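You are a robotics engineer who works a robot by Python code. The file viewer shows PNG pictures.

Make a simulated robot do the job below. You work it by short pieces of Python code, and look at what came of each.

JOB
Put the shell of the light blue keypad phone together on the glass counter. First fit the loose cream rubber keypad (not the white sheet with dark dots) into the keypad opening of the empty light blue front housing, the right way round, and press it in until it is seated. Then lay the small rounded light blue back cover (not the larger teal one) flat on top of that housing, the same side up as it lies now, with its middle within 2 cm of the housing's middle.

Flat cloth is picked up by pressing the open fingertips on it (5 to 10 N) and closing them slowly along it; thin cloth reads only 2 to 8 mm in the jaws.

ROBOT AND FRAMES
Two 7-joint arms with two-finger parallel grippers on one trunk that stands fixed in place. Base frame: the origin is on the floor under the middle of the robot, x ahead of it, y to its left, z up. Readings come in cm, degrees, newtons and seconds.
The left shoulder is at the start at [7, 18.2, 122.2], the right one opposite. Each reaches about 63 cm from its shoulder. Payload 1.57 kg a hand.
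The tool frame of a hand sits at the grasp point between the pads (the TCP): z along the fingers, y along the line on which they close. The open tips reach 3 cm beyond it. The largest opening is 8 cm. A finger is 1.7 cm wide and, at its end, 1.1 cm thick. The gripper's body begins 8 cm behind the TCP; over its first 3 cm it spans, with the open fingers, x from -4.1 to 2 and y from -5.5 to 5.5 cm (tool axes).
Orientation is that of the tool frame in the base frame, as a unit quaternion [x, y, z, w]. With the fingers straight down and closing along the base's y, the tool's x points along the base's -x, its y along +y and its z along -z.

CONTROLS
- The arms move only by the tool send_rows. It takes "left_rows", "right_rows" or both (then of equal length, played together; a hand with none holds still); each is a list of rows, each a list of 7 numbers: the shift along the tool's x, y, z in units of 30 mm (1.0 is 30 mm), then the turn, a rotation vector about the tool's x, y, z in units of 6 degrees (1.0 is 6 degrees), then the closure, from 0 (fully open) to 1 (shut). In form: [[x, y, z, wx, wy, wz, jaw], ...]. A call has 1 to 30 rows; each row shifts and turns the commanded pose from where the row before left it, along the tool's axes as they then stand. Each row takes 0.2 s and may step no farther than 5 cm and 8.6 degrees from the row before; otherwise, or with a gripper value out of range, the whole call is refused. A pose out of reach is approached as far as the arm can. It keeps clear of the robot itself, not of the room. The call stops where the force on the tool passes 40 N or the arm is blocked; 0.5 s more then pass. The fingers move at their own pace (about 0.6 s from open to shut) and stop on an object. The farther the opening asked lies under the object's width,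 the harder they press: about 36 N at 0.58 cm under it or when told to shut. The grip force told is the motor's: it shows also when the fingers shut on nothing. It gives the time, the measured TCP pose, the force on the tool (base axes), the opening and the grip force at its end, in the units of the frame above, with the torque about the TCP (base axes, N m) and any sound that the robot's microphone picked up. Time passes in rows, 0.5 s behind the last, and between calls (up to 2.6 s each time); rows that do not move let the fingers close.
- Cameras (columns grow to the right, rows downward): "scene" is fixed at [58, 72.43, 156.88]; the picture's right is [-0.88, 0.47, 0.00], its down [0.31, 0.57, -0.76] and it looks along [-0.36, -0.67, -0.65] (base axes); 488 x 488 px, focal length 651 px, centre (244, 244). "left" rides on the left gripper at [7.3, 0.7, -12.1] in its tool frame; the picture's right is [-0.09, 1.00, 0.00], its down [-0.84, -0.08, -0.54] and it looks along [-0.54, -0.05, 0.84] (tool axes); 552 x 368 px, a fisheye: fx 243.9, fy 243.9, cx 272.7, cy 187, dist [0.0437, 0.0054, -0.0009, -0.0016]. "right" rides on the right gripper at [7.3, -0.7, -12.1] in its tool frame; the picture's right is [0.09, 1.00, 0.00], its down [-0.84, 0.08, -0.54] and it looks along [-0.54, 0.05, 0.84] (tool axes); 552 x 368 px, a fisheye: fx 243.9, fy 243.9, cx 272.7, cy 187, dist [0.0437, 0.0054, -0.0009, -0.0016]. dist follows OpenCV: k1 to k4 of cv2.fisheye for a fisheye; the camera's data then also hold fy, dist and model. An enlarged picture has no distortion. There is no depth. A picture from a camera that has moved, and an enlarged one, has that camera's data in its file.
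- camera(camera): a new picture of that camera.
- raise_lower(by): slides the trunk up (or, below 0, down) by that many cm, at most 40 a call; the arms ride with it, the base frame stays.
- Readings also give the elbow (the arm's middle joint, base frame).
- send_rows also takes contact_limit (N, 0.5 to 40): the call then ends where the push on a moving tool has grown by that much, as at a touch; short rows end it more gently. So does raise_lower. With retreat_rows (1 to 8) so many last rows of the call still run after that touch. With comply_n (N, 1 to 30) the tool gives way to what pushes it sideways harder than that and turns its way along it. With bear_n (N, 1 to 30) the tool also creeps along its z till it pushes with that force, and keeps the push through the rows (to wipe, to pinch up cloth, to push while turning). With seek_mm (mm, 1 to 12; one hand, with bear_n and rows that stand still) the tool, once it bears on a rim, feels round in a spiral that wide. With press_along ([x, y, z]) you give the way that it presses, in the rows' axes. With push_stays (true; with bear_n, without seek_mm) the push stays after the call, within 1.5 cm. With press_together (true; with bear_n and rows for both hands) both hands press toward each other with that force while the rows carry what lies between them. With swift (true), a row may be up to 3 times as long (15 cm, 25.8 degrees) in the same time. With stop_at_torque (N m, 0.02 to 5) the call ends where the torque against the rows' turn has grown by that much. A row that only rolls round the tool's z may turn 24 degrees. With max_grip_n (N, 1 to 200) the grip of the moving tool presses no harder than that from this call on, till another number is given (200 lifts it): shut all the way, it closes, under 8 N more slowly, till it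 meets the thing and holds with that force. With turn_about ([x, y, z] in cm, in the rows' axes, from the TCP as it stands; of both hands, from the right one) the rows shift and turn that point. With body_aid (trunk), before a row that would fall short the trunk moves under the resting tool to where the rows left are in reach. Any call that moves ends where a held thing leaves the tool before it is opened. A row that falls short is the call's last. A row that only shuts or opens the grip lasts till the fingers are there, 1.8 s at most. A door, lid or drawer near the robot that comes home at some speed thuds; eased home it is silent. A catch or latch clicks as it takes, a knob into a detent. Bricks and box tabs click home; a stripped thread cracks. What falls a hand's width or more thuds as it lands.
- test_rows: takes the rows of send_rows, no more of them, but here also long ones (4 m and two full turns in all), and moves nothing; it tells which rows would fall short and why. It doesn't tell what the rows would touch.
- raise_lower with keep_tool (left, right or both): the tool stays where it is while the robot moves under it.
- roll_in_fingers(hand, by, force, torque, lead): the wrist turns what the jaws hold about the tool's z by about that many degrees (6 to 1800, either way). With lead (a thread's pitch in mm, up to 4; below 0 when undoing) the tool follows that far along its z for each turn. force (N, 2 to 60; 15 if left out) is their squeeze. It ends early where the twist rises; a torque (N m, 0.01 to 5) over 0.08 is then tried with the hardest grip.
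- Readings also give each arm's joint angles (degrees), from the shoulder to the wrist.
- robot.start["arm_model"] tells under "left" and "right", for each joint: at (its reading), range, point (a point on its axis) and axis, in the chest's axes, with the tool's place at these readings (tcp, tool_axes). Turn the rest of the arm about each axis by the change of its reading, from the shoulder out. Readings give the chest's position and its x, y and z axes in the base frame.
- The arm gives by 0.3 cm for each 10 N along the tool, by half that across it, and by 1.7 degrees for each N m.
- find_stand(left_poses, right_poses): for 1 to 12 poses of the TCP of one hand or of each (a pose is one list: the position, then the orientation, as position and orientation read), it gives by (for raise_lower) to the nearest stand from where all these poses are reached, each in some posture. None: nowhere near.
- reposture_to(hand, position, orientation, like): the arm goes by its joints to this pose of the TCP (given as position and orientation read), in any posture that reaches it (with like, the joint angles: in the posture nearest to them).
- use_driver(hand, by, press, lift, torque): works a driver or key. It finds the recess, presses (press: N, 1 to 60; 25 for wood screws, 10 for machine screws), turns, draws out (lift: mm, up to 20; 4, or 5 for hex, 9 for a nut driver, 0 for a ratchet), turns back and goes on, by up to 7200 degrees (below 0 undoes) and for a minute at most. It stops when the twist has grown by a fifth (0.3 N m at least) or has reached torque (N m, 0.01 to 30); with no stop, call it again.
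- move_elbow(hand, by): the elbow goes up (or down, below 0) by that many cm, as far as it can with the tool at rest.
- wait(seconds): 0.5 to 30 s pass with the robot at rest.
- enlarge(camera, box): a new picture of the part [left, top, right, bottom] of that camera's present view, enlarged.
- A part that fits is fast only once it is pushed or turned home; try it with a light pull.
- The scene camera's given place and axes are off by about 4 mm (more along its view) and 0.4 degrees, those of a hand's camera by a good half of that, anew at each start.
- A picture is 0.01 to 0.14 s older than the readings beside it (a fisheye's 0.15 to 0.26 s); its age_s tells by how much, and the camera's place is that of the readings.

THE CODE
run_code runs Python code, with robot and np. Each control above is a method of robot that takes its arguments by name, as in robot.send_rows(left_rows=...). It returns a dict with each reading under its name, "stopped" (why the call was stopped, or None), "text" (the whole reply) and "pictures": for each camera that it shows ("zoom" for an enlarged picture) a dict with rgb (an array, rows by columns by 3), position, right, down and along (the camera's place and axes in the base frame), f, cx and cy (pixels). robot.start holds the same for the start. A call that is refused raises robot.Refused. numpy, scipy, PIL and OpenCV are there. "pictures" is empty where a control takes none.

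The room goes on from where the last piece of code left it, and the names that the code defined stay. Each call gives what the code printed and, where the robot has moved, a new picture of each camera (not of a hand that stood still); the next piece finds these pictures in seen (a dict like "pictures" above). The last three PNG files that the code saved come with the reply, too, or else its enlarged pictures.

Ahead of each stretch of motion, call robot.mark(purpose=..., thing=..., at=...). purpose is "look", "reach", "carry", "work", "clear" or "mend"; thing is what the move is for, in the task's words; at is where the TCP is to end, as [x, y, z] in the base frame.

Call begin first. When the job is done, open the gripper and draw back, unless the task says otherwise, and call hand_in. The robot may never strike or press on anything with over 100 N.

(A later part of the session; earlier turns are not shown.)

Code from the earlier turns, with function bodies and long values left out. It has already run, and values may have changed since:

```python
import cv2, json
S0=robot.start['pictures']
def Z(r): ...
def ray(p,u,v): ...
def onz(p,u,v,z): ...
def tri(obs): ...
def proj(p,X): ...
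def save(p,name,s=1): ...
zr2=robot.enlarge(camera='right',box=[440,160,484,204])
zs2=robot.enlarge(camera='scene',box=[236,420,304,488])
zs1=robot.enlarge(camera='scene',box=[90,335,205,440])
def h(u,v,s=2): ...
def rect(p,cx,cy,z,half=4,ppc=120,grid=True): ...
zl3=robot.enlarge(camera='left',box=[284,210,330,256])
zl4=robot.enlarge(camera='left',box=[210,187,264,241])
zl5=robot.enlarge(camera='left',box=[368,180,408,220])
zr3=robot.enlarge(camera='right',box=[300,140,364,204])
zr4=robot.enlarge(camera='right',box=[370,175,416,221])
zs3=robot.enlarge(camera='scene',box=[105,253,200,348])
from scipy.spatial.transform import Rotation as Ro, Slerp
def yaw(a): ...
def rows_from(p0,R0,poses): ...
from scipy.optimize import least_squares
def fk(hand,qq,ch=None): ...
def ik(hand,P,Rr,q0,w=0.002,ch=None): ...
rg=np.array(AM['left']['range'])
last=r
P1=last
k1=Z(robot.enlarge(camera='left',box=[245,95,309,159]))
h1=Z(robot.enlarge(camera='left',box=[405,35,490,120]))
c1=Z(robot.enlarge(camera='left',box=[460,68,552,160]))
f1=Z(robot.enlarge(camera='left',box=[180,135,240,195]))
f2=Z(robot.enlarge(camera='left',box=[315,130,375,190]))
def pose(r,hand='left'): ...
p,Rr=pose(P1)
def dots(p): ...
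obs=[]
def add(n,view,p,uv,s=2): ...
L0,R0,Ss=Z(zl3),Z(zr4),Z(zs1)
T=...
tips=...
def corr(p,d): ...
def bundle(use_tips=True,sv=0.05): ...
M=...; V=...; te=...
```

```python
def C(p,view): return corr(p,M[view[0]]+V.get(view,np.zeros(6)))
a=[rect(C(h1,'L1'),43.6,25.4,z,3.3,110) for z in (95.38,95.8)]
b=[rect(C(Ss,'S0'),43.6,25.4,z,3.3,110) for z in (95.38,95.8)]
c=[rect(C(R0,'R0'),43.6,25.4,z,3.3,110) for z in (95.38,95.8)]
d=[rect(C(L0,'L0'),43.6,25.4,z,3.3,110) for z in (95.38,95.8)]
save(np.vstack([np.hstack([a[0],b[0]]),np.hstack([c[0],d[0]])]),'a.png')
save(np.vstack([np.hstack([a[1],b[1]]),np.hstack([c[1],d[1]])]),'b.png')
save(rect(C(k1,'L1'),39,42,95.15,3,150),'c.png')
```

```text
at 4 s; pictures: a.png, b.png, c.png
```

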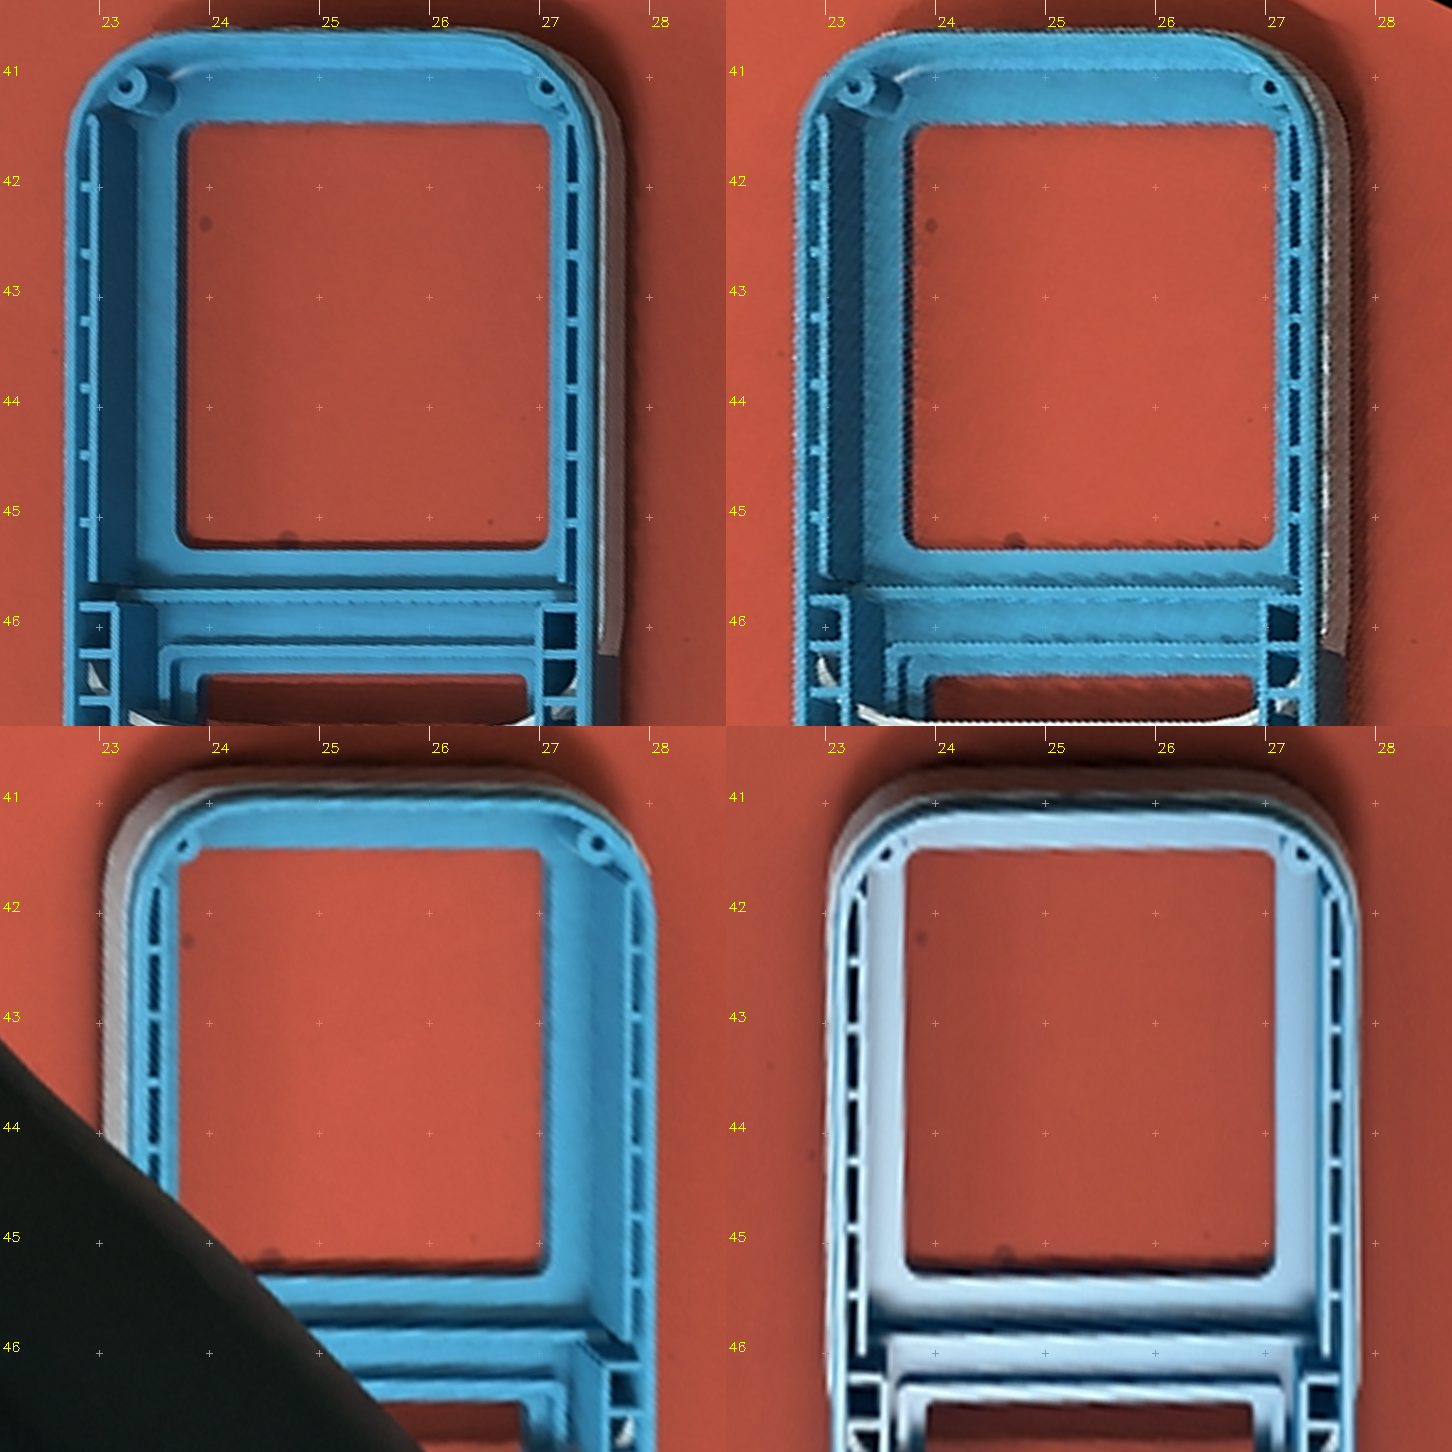

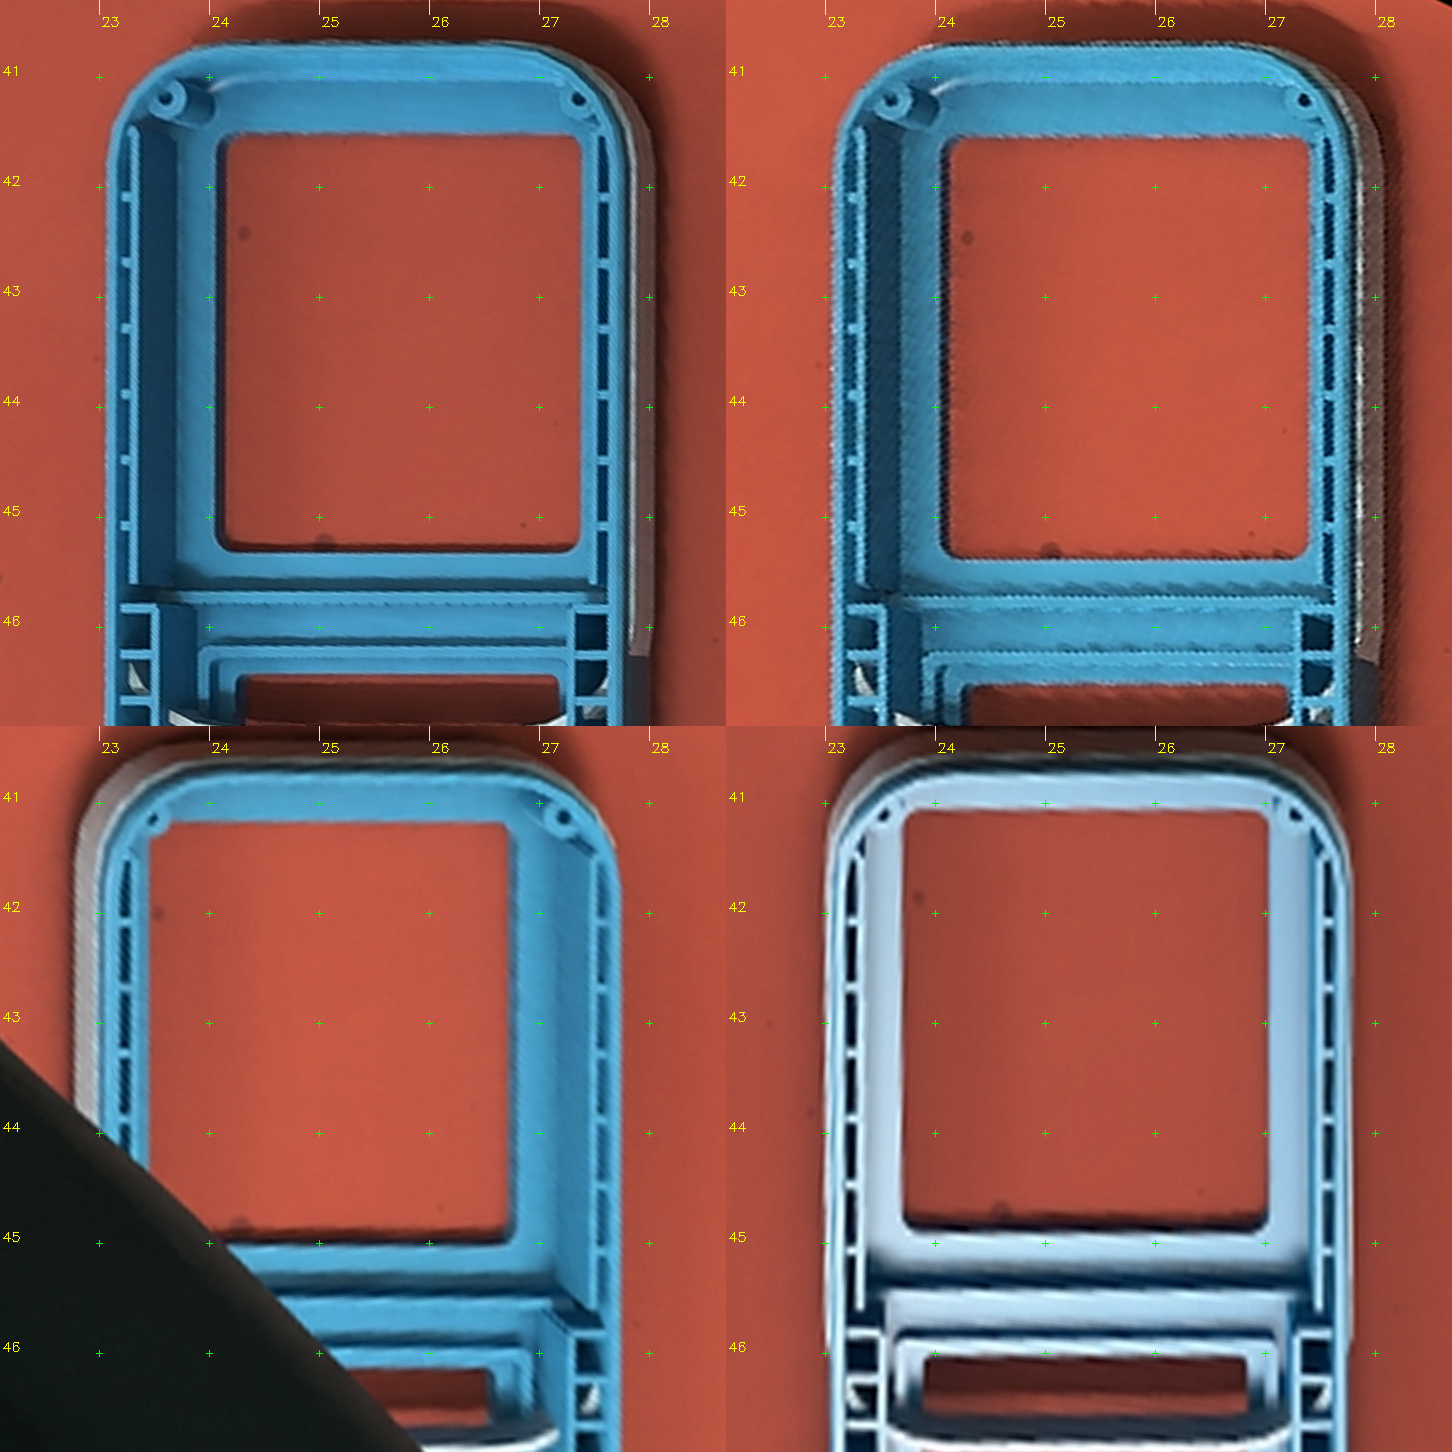

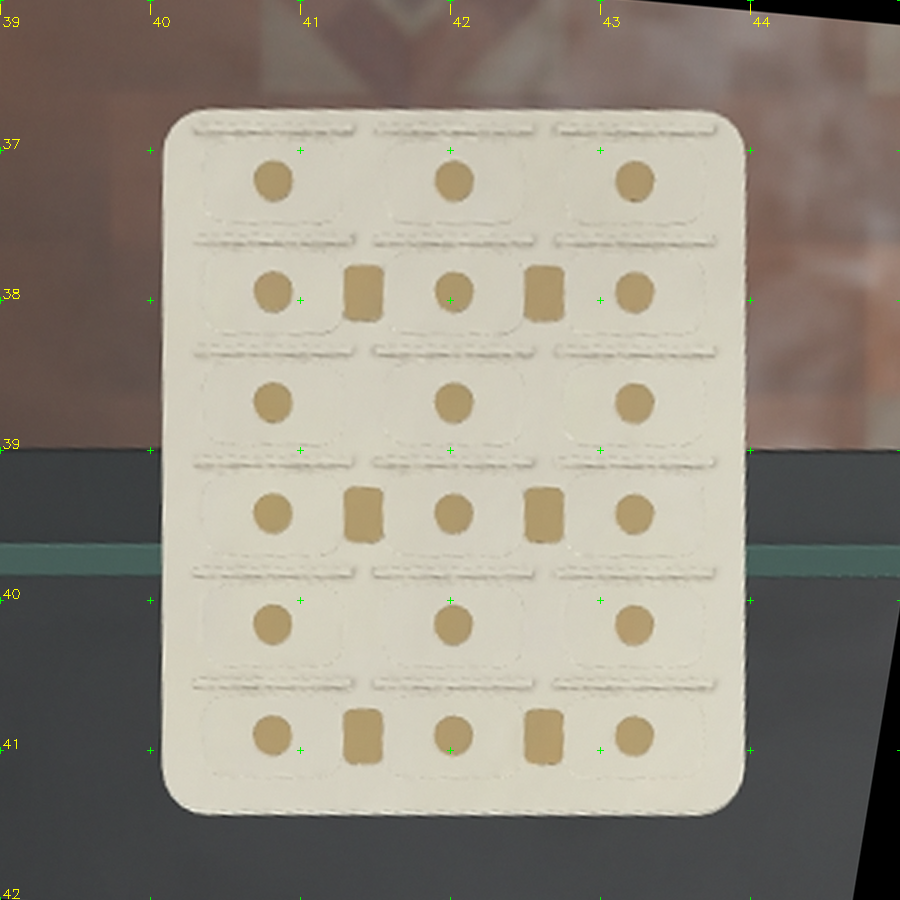

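```python
def sm(n):
    s=np.arange(1,n+1)/n; return s*s*(3-2*s)
def line(p0,R0,p1,R1,j0,j1,n,smooth=True):
    ss=sm(n) if smooth else np.arange(1,n+1)/n
    dv=(R1*R0.inv()).as_rotvec()
    return [(p0+(np.array(p1)-p0)*s,Ro.from_rotvec(dv*s)*R0,j0+(j1-j0)*s) for s in ss]
def show(r):
    print({k:r[k] for k in r if k.startswith('left_') or k in('stopped','t')})
    for l in r['text'].split('\n'):
        if not l.startswith(('left_','right_','chest','trunk','t:')): print(l)
def send(poses,**kw):
    global last
    last=robot.send_rows(left_rows=rows_from(*pose(last),poses),**kw); show(last); return last
def jaw(w): return 1-w/8
Y180=yaw(180)
p,Rr=pose(last)
tgt=p+np.array([39.08,42.02,98.7])-(p+te)
robot.mark(purpose='reach',thing='cream rubber keypad',at=[float(tgt[0]),float(tgt[1]),98.0])
P2=send(line(p,Rr,tgt,Y180,0,jaw(5.0),8))
k2=Z(robot.enlarge(camera='left',box=[215,105,335,225]))
save(k2,'a.png',2)
```

```text
{'stopped': None, 't': 5.6, 'left_position': [39.04, 42.04, 98.6], 'left_orientation': [1.0, -0.001, -0.002, -0.001], 'left_force': [-0.6, 0.2, 0.5], 'left_wrist_torque': [0.02, -0.04, -0.04], 'left_finger_gap': 5.16, 'left_gripper_force': 0.0, 'left_joint angles': [78.3, 61.2, -77.0, 52.7, -96.3, 88.9, -9.2], 'left_elbow': [19.26, 36.03, 120.19]}
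left joints allow a turn about the tool's z of: [160.0, -180.0]
at 6 s; pictures: scene, left, a.png
```

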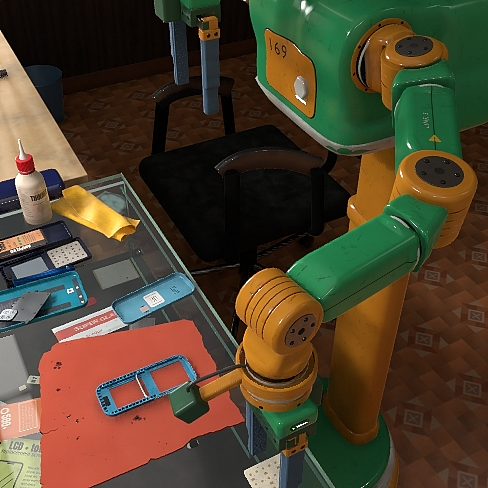

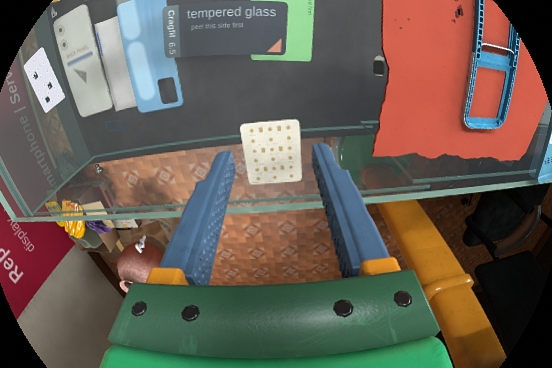

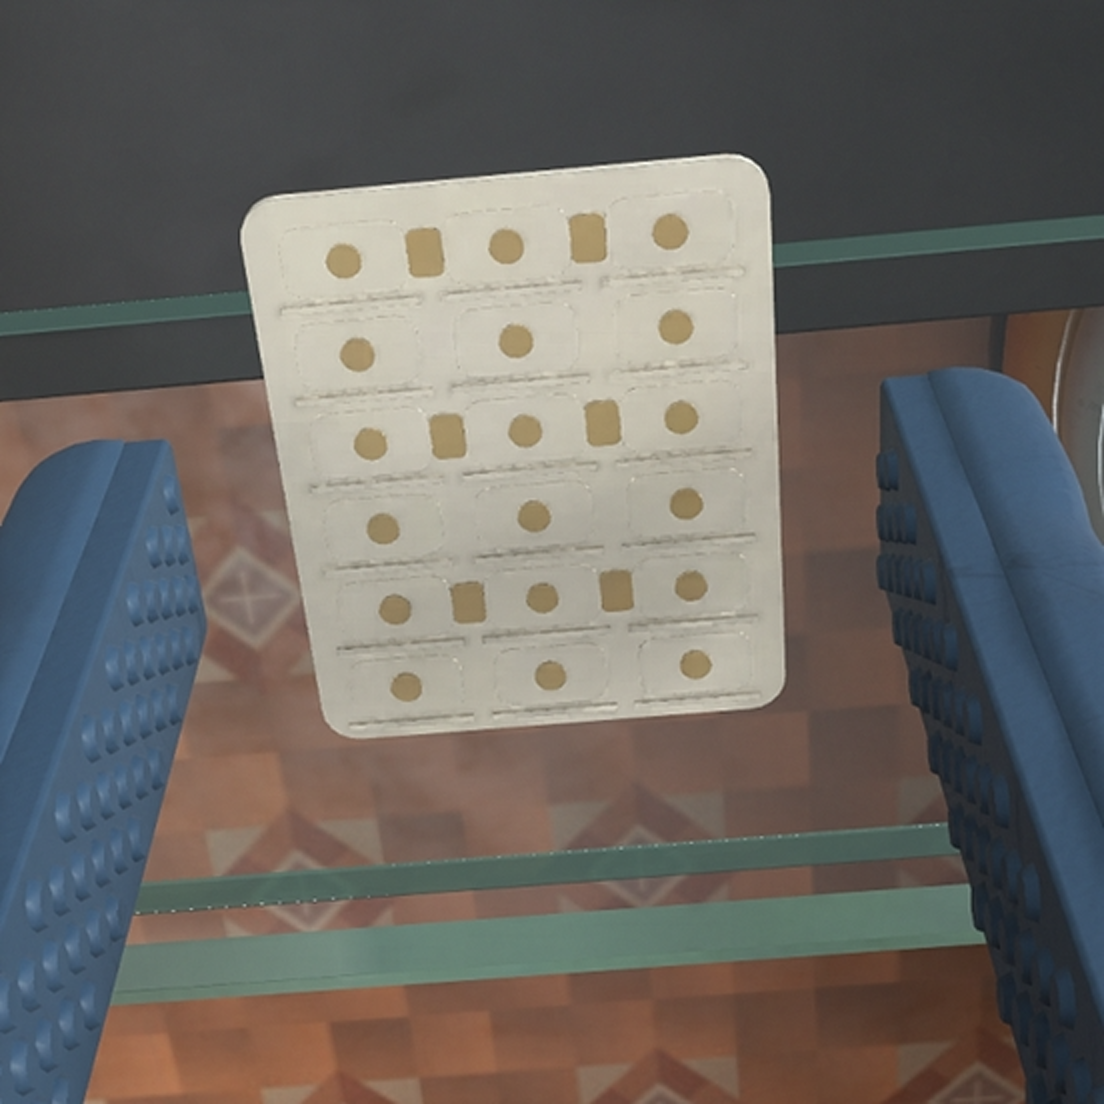

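```python
def Bm(p): return np.stack([p['right'],p['down'],p['along']],1)
cc=C(k1,'L1');p1,R1=pose(P1)
Tc=Bm(cc).T@(p1+te-cc['position']);Rc=Bm(cc).T@R1.as_matrix()
def toolpose(pic):
    c=corr(pic,M['L']);return c['position']+Bm(c)@Tc,Ro.from_matrix(Bm(c)@Rc)
def toolcam(pic):
    q_=dict(pic);q_['position']=-Rc.T@Tc;q_['right'],q_['down'],q_['along']=Rc;return q_
def keyfit(cam,z0):
    D=[(c,onz(cam,*c,z0),a) for c,a in dots(cam)]
    best=None
    pts=np.array([d[1][:2] for d in D])
    for d in D:
        ij=(pts-d[1][:2])/[0.741,1.207];ok=(np.abs(ij-ij.round()).max(1)<0.2)&(ij.round().min(1)>=0)&(ij.round()[:,0]<6)&(ij.round()[:,1]<3)
        ok&=np.array([0.6<e[2]/d[2]<1.6 for e in D])
        if best is None or ok.sum()>best[0].sum(): best=(ok,ij.round(),d[1])
    ok,ij,o=best;loc=(ij[ok]-[2.5,1])*[0.741,1.207];uv=np.array([d[0] for d in D])[ok]
    f=lambda x:(proj(cam,Ro.from_euler('z',x[3],degrees=True).apply(np.c_[loc,np.zeros(len(loc))])+x[:3])-uv).ravel()
    s=least_squares(f,[o[0]+1.85,o[1]+1.2,z0,0],loss='soft_l1')
    return s.x,int(ok.sum()),round(float(np.sqrt(np.mean(s.fun**2))),2)
print('world',keyfit(corr(k2,M['L']),95.15),'tool',keyfit(toolcam(k2),3.55),toolpose(k2)[0])
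for uv in [(166,439),(207,630),(881,378),(877,580)]: print(onz(toolcam(k2),*h(*uv),3.0))
```

```text
world (array([39.12, 42.06, 94.97, -0.24]), 18, 0.1) tool (array([ 0.  , -0.04,  3.65, -0.04]), 18, 0.18) [39.13 42.02 98.59]
[ 0.84 -2.68  3.  ]
[-0.8  -2.66  3.  ]
[0.84 2.63 3.  ]
[-0.83  2.59  3.  ]
at 6 s; pictures: none, as the robot has not moved
```

```python
J=jaw(5.0)
rows=[[0,0,d/3,0,0,0,J] for d in [0.15,0.2,0.15,0.1]+[0.04]*18]
last=robot.send_rows(left_rows=rows,contact_limit=2.5);show(last)
k3=Z(robot.enlarge(camera='left',box=[215,105,335,225]))
print('world',keyfit(corr(k3,M['L']),95.05),'tool',keyfit(toolcam(k3),2.85),toolpose(k3)[0])
save(k3,'a.png',2)
```

```text
{'stopped': "stopped in row 5 (left hand): the force on the tool changed by as much as was asked; the commanded pose now lies on the row's line, as far along as the tool got", 't': 7.2, 'left_position': [39.02, 41.94, 97.95], 'left_orientation': [1.0, -0.001, -0.001, -0.001], 'left_force': [-0.1, 0.2, -0.6], 'left_wrist_torque': [0.03, 0.02, 0.01], 'left_finger_gap': 5.16, 'left_gripper_force': 0.1, 'left_joint angles': [77.3, 61.5, -77.0, 53.2, -96.1, 87.9, -9.0], 'left_elbow': [19.25, 36.37, 120.18]}
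left joints allow a turn about the tool's z of: [160.0, -180.0]
stopped in row 5 (left hand): the force on the tool changed by as much as was asked; the commanded pose now lies on the row's line, as far along as the tool got
world (array([39.06, 41.91, 95.14, -0.15]), 18, 0.09) tool (array([ 0.02, -0.09,  3.03, -0.03]), 18, 0.17) [39.05 41.81 98.15]
at 7 s; pictures: scene, left, a.png
```

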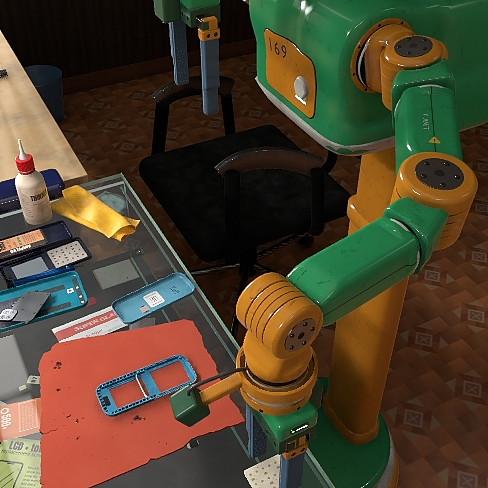

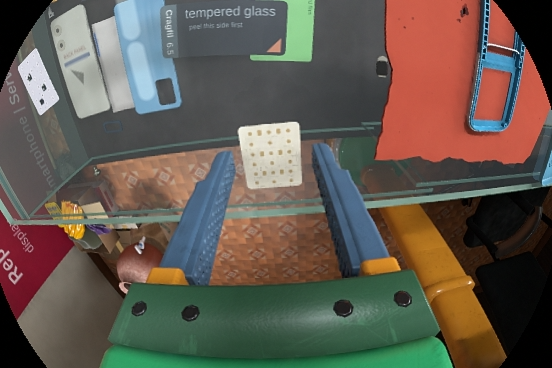

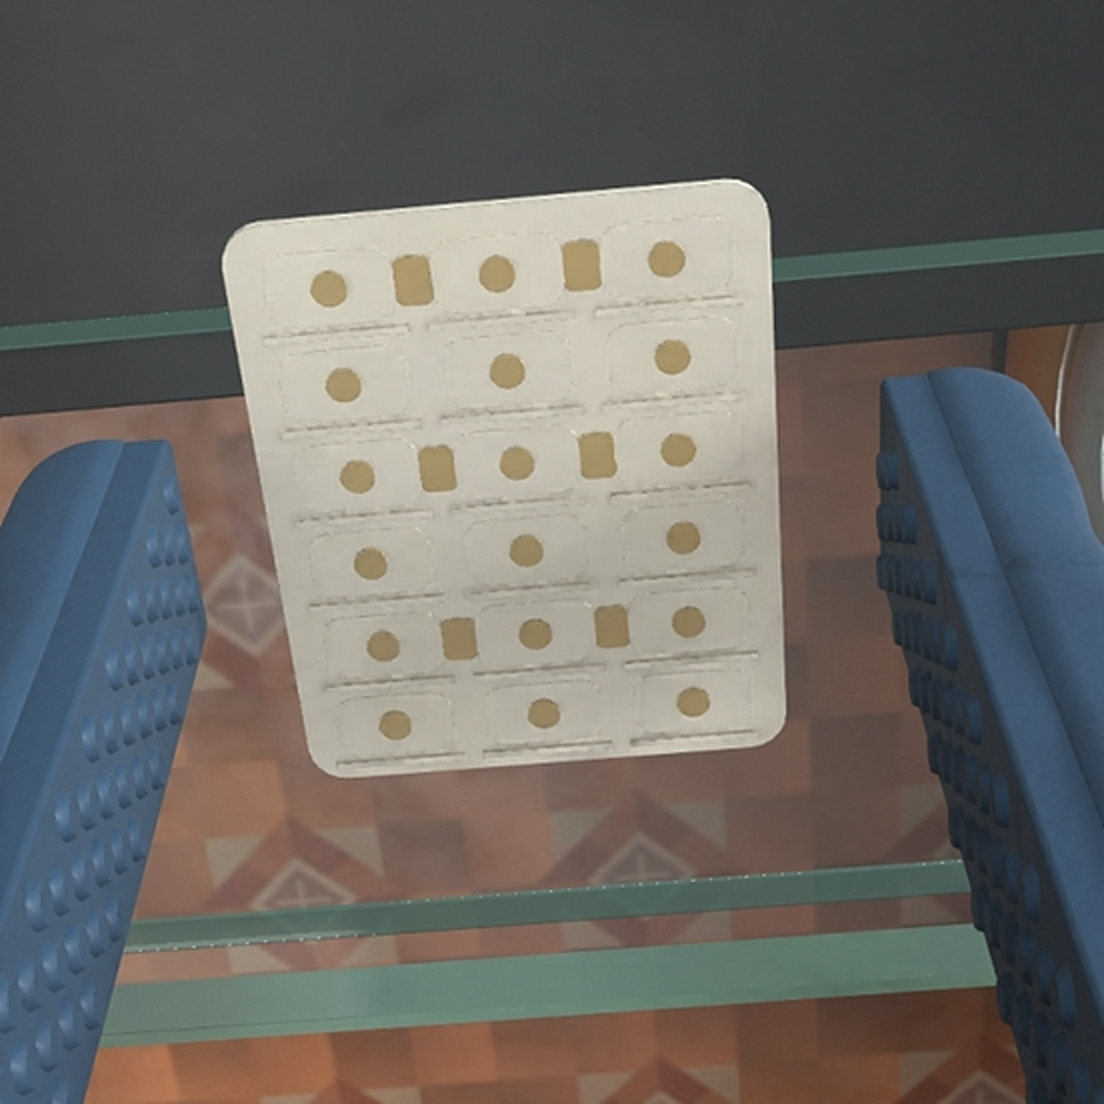

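```python
last=robot.send_rows(left_rows=[[0,0,0,0,0,0,J]]*5,bear_n=3);show(last)
k3=Z(robot.enlarge(camera='left',box=[215,105,335,225]))
print('tool',keyfit(toolcam(k3),2.85),toolpose(k3)[0])
```

```text
{'stopped': None, 't': 8.4, 'left_position': [39.02, 41.92, 97.92], 'left_orientation': [1.0, -0.001, -0.001, 0.0], 'left_force': [2.0, 1.0, 4.3], 'left_mean force': [0.08, 0.9, 2.81], 'left_wrist_torque': [-0.04, -0.12, 0.03], 'left_finger_gap': 5.17, 'left_gripper_force': 0.1, 'left_joint angles': [77.1, 61.4, -76.9, 52.9, -96.0, 87.7, -9.1], 'left_elbow': [19.25, 36.37, 120.18]}
left joints allow a turn about the tool's z of: [160.0, -180.0]
tool (array([ 0.04, -0.12,  3.01, -0.05]), 18, 0.13) [39.05 41.84 98.15]
at 8 s; pictures: scene, 052_zoom.png
```

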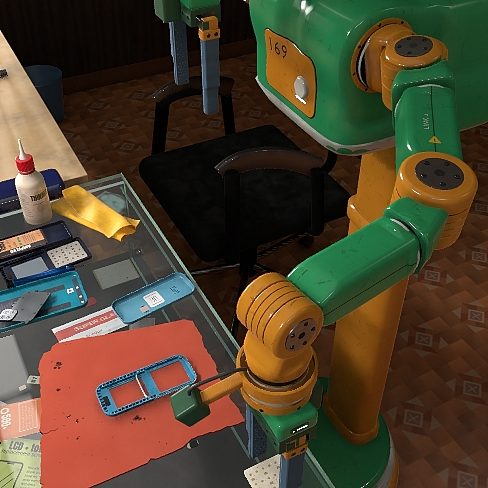

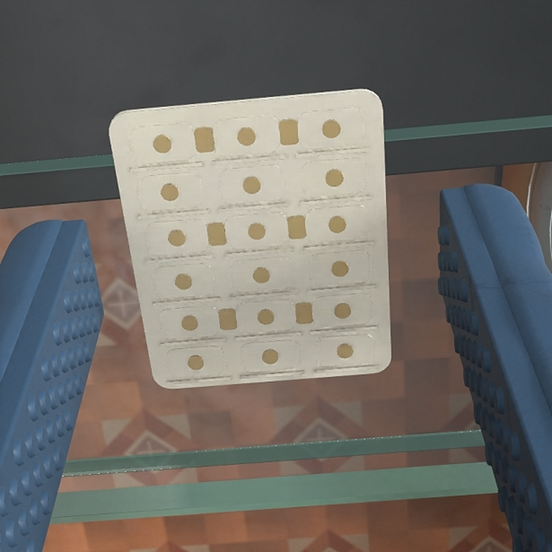

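```python
rows=[[0,0,0,0,0,0,jaw(w)] for w in (4.5,4.1,3.7,3.2,3.0,3.0)]
last=robot.send_rows(left_rows=rows,bear_n=2,max_grip_n=12);show(last)
k4=Z(robot.enlarge(camera='left',box=[215,105,335,225]))
print('tool',keyfit(toolcam(k4),2.85),toolpose(k4)[0])
save(k4,'a.png',2)
save(Z(robot.enlarge(camera='right',box=[440,160,484,204])),'b.png',2)
```

```text
{'stopped': None, 't': 10.2, 'left_position': [38.9, 41.81, 98.07], 'left_orientation': [1.0, -0.001, -0.001, 0.0], 'left_force': [-0.1, -0.6, 3.1], 'left_mean force': [0.03, 0.4, 2.22], 'left_wrist_torque': [0.07, -0.05, -0.02], 'left_finger_gap': 3.83, 'left_gripper_force': 10.0, 'left_joint angles': [77.1, 61.5, -76.9, 53.3, -96.0, 87.7, -8.9], 'left_elbow': [19.15, 36.35, 120.13]}
left joints allow a turn about the tool's z of: [160.0, -180.0]
tool (array([ 0.05, -0.02,  2.99, -0.  ]), 18, 0.09) [39.02 41.78 98.08]
at 10 s; pictures: scene, left, a.png, b.png
```

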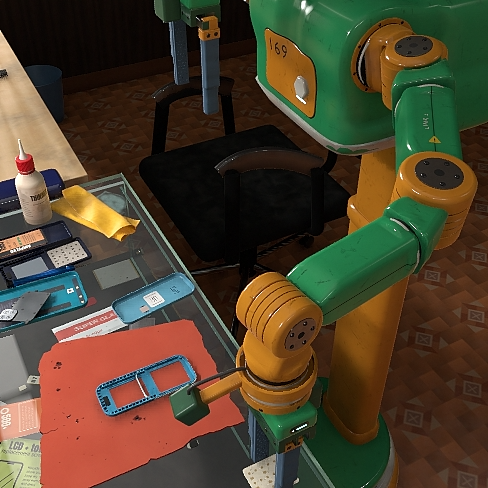

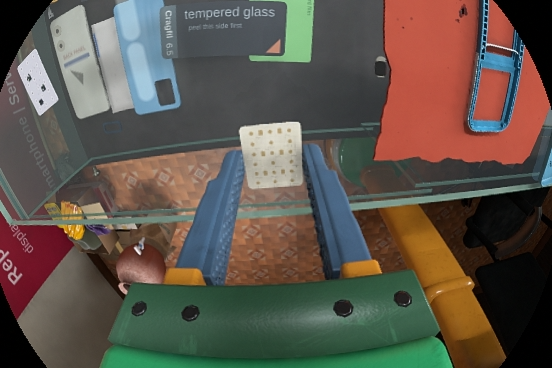

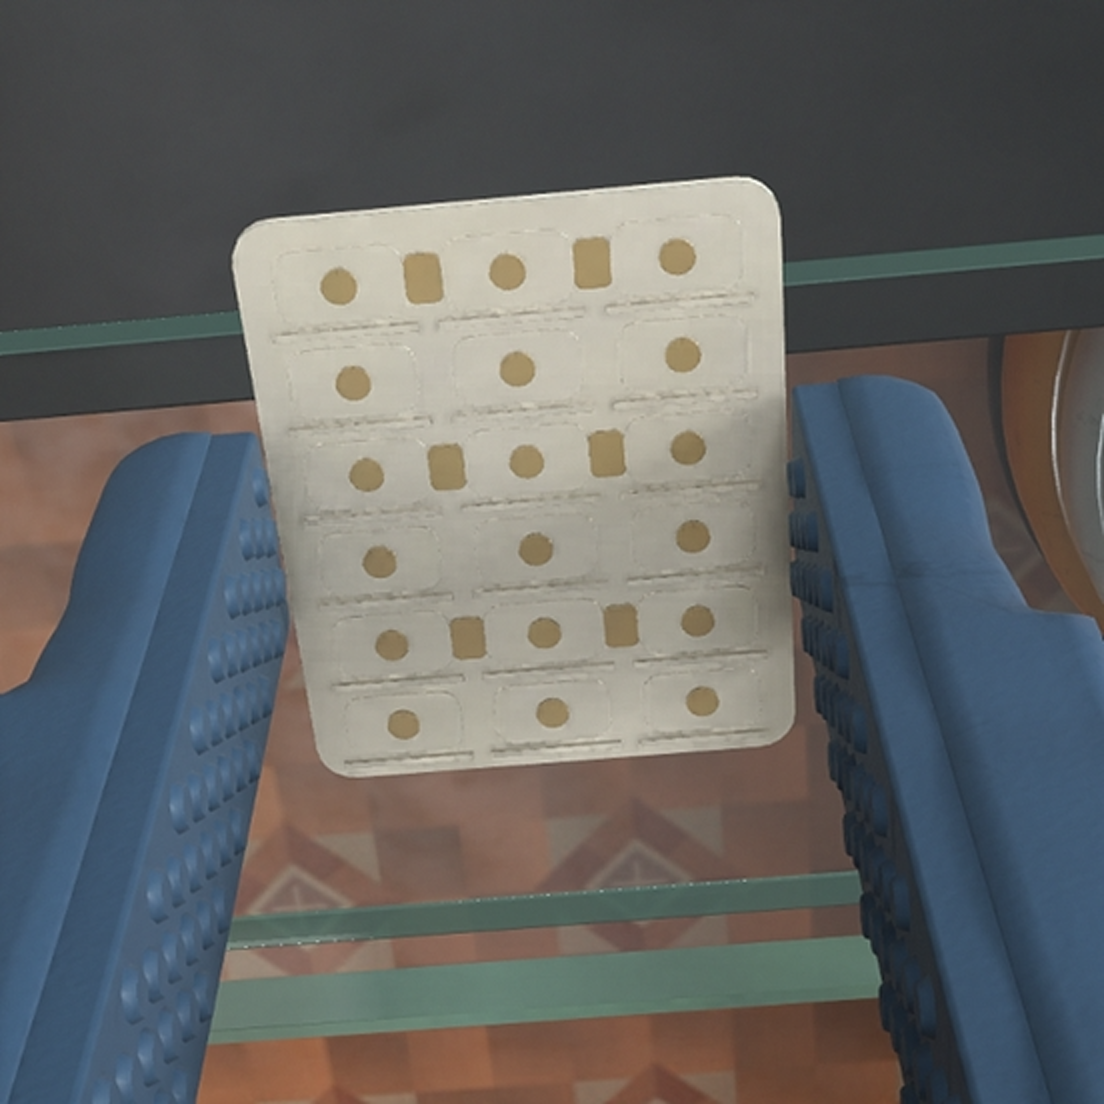

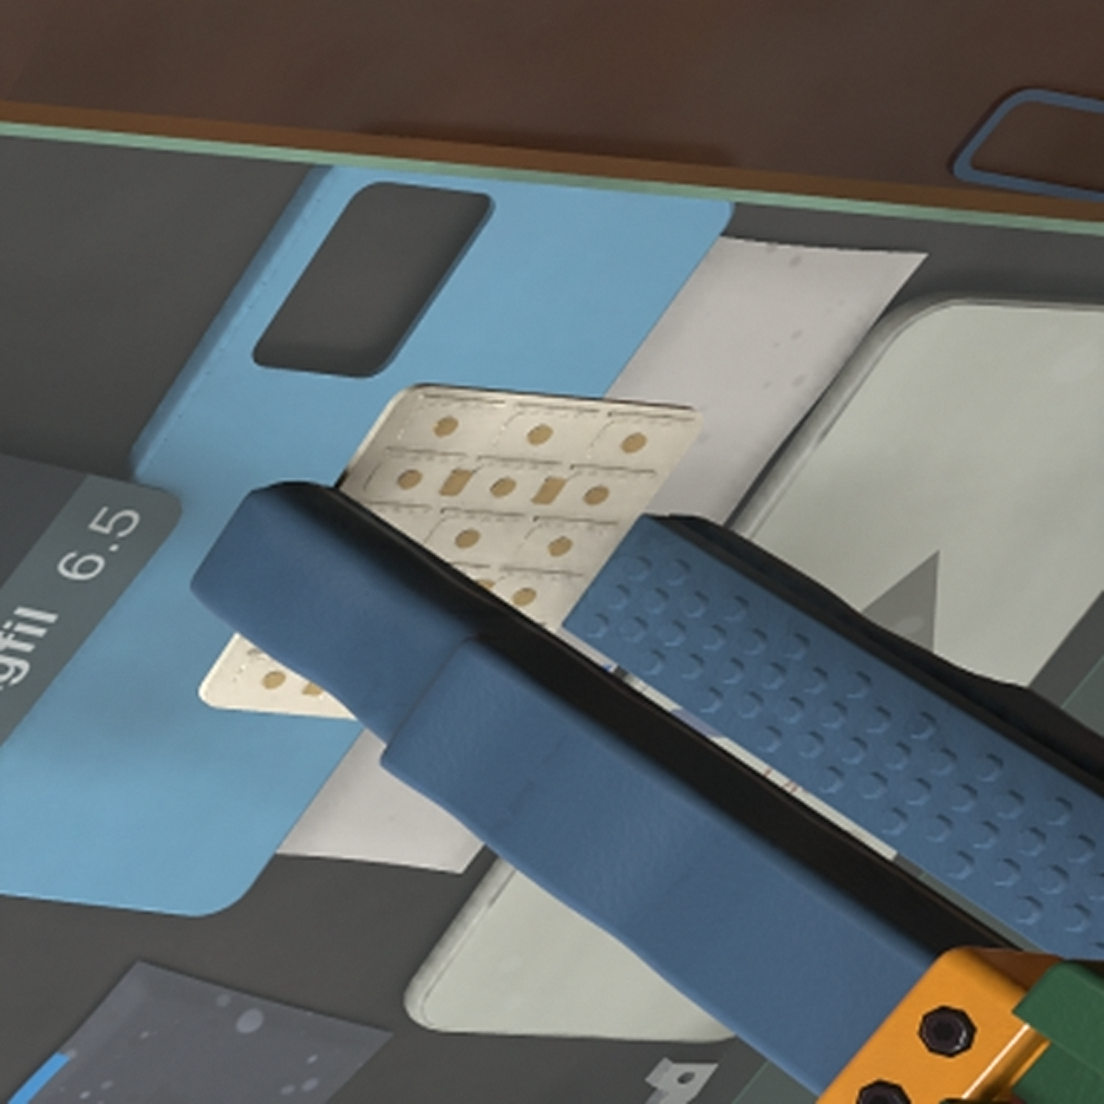

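```python
from scipy.optimize import minimize
qn=np.array(last['left_joint angles']);CHn=np.array(last['chest position'])
rc=robot.camera(camera='right')['pictures']['right'];sc=S0['scene']
qp,e=ik('left',np.array([43.3,25.4,101]),Y180,qn,ch=CHn);print(qp,e)
def info(x,cam):
    p,r,pts=fk('left',x,CHn);n=r.apply([0,0,1]);t=p+3*n;v=cam['position']-t;d=np.linalg.norm(v)
    return t,n,np.degrees(np.arcsin(n@v/d)),proj(cam,t)[0],d,pts
for name,cam,box,ang in [('right',rc,(445,120,515,270),22),('scene',sc,(30,30,458,458),22)]:
    cons=lambda x:(lambda t,n,a,uv,d,pts:np.array([a-ang,uv[0]-box[0],uv[1]-box[1],box[2]-uv[0],box[3]-uv[1],t[0]-39,54-t[0],t[2]-102]))(*info(x,cam))
    W=np.array([2,2,1.5,1.5,1,1,.7])
    for d5 in (-60,60):
        x0=(qn+qp)/2;x0[4]+=d5
        s=minimize(lambda x:np.linalg.norm(W*(x-qn))+np.linalg.norm(W*(x-qp)),x0,constraints={'type':'ineq','fun':cons},bounds=[(a+8,b-8) if i!=3 else (45,136) for i,(a,b) in enumerate(rg)],method='SLSQP',options={'maxiter':300})
        t,n,a,uv,d,pts=info(s.x,cam)
        print(name,s.success,round(s.fun),s.x.round(0),t,n,round(a),uv,round(d),'elbow',pts[3],'wrist',pts[5])
```

```text
[ 82.29  44.61 -77.51  71.13 -97.5   94.87  25.6 ] 0.0008873671477455298
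right False 776 [139.  45. 139.  70.  67. 107.  84.] [ 38.96  29.23 118.51] [ 0.51 -0.85 -0.13] 22 [488.55 270.  ] 37 elbow [ 17.81  34.88 132.15] wrist [ 26.84  49.7  121.64]
right True 145 [ 86.  61. -60.  52. -42. 107.   7.] [ 39.    21.73 117.75] [ 0.06 -0.89 -0.45] 22 [445. 270.] 31 elbow [ 19.41  36.56 122.63] wrist [ 37.68  43.15 128.49]
scene True 166 [ 100.   56.  -65.   76. -156.   77.    9.] [ 54.    47.94 131.47] [ 0.7   0.67 -0.23] 22 [ 92.1  319.42] 36 elbow [ 20.58  35.38 125.84] wrist [ 37.1   31.85 137.08]
scene True 166 [ 100.   56.  -65.   76. -156.   77.    9.] [ 54.    47.94 131.47] [ 0.7   0.67 -0.23] 22 [ 92.1  319.42] 36 elbow [ 20.58  35.38 125.84] wrist [ 37.1   31.85 137.08]
at 10 s; pictures: none, as the robot has not moved
```

```python
JG=jaw(3.0)
p,Rr=pose(last)
robot.mark(purpose='carry',thing='cream rubber keypad',at=[39.0,41.5,101.0])
send([(p+[0,0,0.25],Rr,JG),(p+[0,0,0.9],Rr,JG),(p+[0,-0.1,1.9],Rr,JG),(p+[0,-0.4,3.0],Rr,JG)])
k5=Z(robot.enlarge(camera='left',box=[215,105,335,225]))
print('tool',keyfit(toolcam(k5),2.95))
def tiltto(n,R0):
    n=np.array(n)/np.linalg.norm(n);z=R0.apply([0,0,1]);ax=np.cross(z,n);return Ro.from_rotvec(ax/np.linalg.norm(ax)*np.arccos(z@n))*R0
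nl=np.array([0.08,-0.915,-0.39]);nl/=np.linalg.norm(nl);Rl=tiltto(nl,Y180);Pl=np.array([38.5,22.3,116])-3*nl
path=line(*pose(last),Pl,Rl,JG,JG,14)
print(robot.test_rows(left_rows=rows_from(*pose(last),path))['text'],proj(rc,Pl+3*nl))
print([round(float(np.linalg.norm(a-21*b.apply([0,0,1])-[7.2,18.3,122.4])),1) for a,b,c in path])
```

```text
{'stopped': None, 't': 11.5, 'left_position': [38.88, 41.49, 100.93], 'left_orientation': [1.0, 0.0, 0.0, 0.0], 'left_force': [0.4, 0.3, -0.1], 'left_wrist_torque': [0.01, -0.07, 0.03], 'left_finger_gap': 3.83, 'left_gripper_force': 10.4, 'left_joint angles': [81.6, 62.6, -76.0, 56.4, -96.9, 93.2, -6.9], 'left_elbow': [18.59, 36.54, 121.19]}
left joints allow a turn about the tool's z of: [160.0, -180.0]
tool (array([ 0.05, -0.02,  3.  ,  0.01]), 18, 0.13)
every row is in reach [[443.92 255.72]]
[39.3, 39.4, 39.6, 39.8, 40.1, 40.4, 40.5, 40.6, 40.5, 40.3, 40.0, 39.7, 39.4, 39.3]
at 11 s; pictures: scene, left, 060_zoom.png
```

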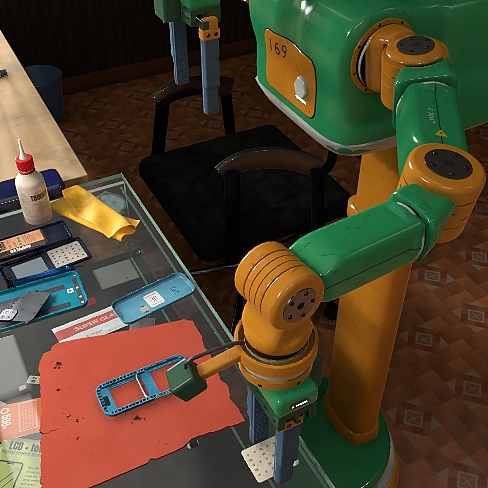

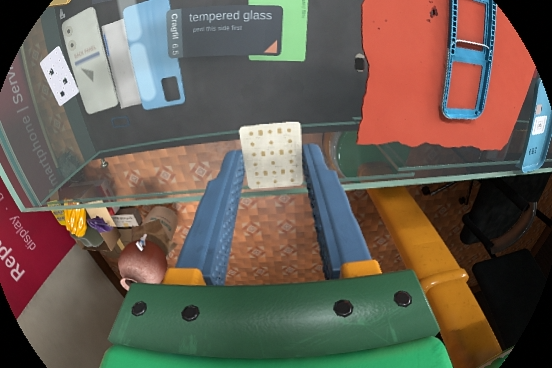

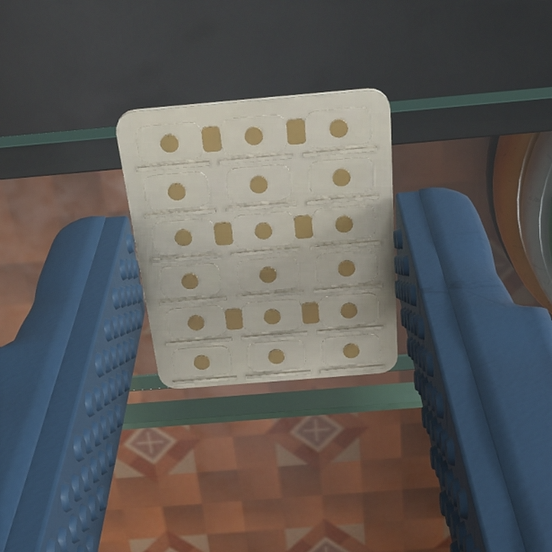

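```python
robot.mark(purpose='look',thing='cream rubber keypad (which way round it goes)',at=Pl.round(1).tolist())
send(path)
k5=Z(robot.enlarge(camera='left',box=[215,105,335,225]))
print('tool',keyfit(toolcam(k5),2.95))
u1=Z(robot.enlarge(camera='right',box=[412,224,476,288]))
save(u1,'a.png',2)
```

```text
{'stopped': None, 't': 14.5, 'left_position': [38.31, 24.98, 117.2], 'left_orientation': [0.834, 0.002, 0.048, 0.549], 'left_force': [0.9, 0.0, -0.2], 'left_wrist_torque': [0.01, 0.02, 0.01], 'left_finger_gap': 3.83, 'left_gripper_force': 10.4, 'left_joint angles': [74.2, 65.0, -51.6, 56.1, -40.1, 103.9, 6.4], 'left_elbow': [17.79, 37.3, 120.91]}
left joints allow a turn about the tool's z of: [180.0, -170.0]
tool (array([ 5.17, -0.71,  2.95, -0.  ]), 1, 0.0)
at 15 s; pictures: scene, left, a.png
```

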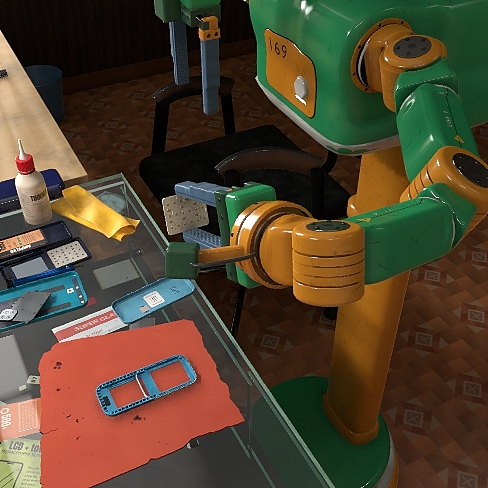

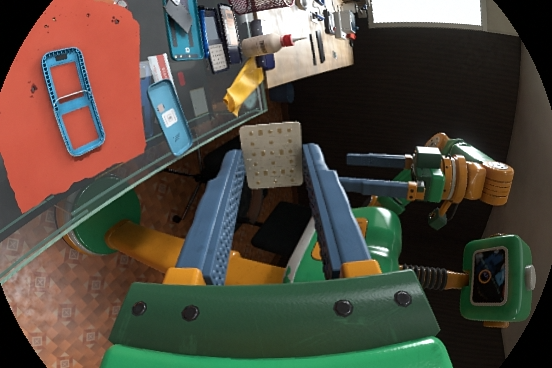

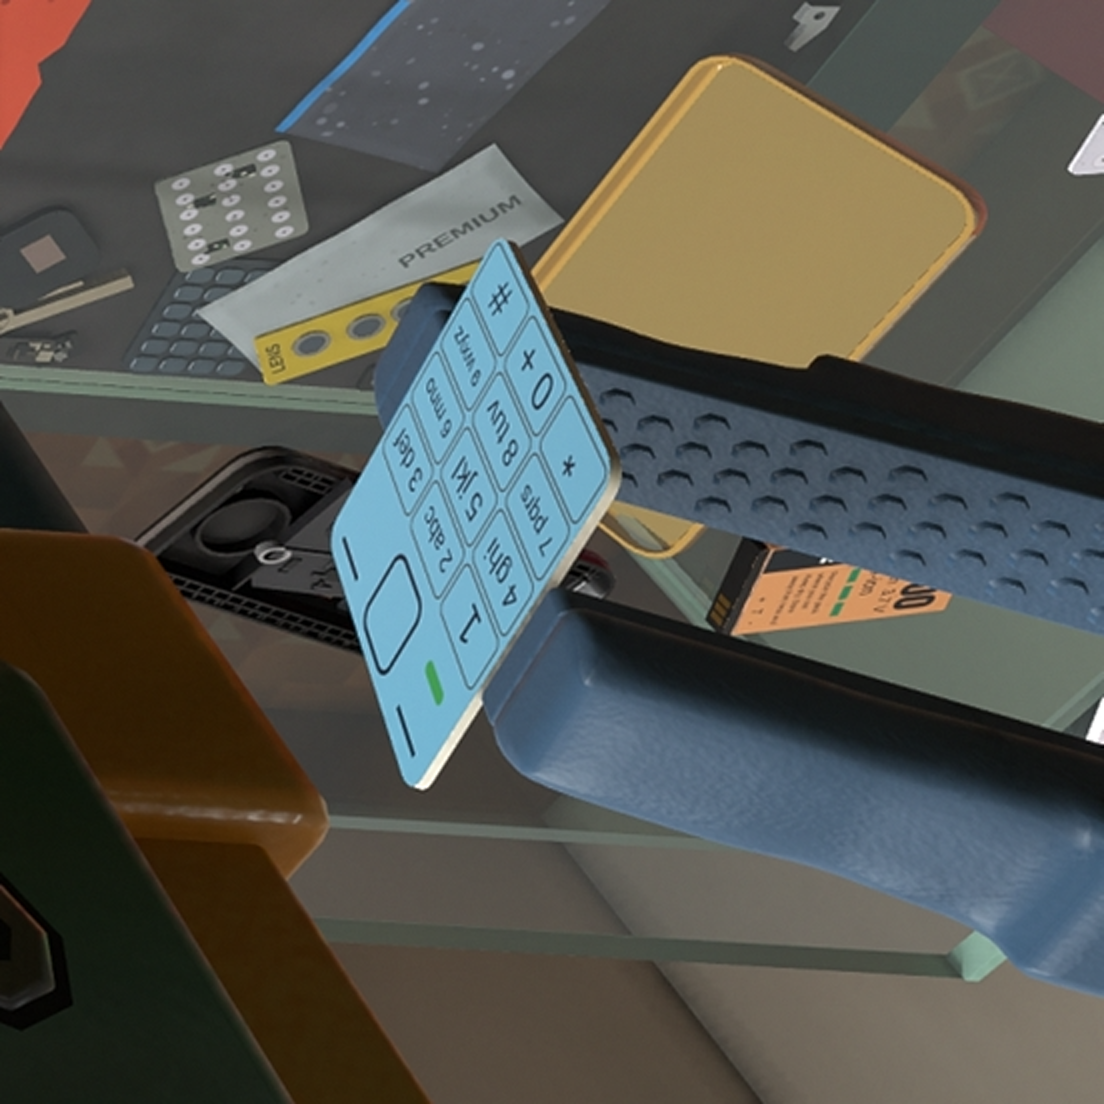

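```python
p,Rr=pose(last)
for d in ([1.7,0,3],[-1.9,0,3]): print(d,p+Rr.apply(d),proj(corr(u1,M['R']),p+Rr.apply(d))*2)
P3=last
h3=Z(robot.enlarge(camera='left',box=[20,40,140,160]));c3=Z(robot.enlarge(camera='left',box=[125,72,215,162]))
path=line(p,Rr,[43.2,25.35,99.9],Y180,JG,JG,15)
print(robot.test_rows(left_rows=rows_from(p,Rr,path))['text'])
save(np.hstack([k4['rgb'],k5['rgb']]),'a.png');save(h3,'b.png',2);save(c3,'c.png',2)
```

```text
[1.7, 0, 3] [ 40.25  22.33 116.16] [[389.65 619.28]]
[-1.9, 0, 3] [ 36.67  22.12 115.88] [[539.51 372.36]]
every row is in reach
at 15 s; pictures: scene, a.png, b.png, c.png
```

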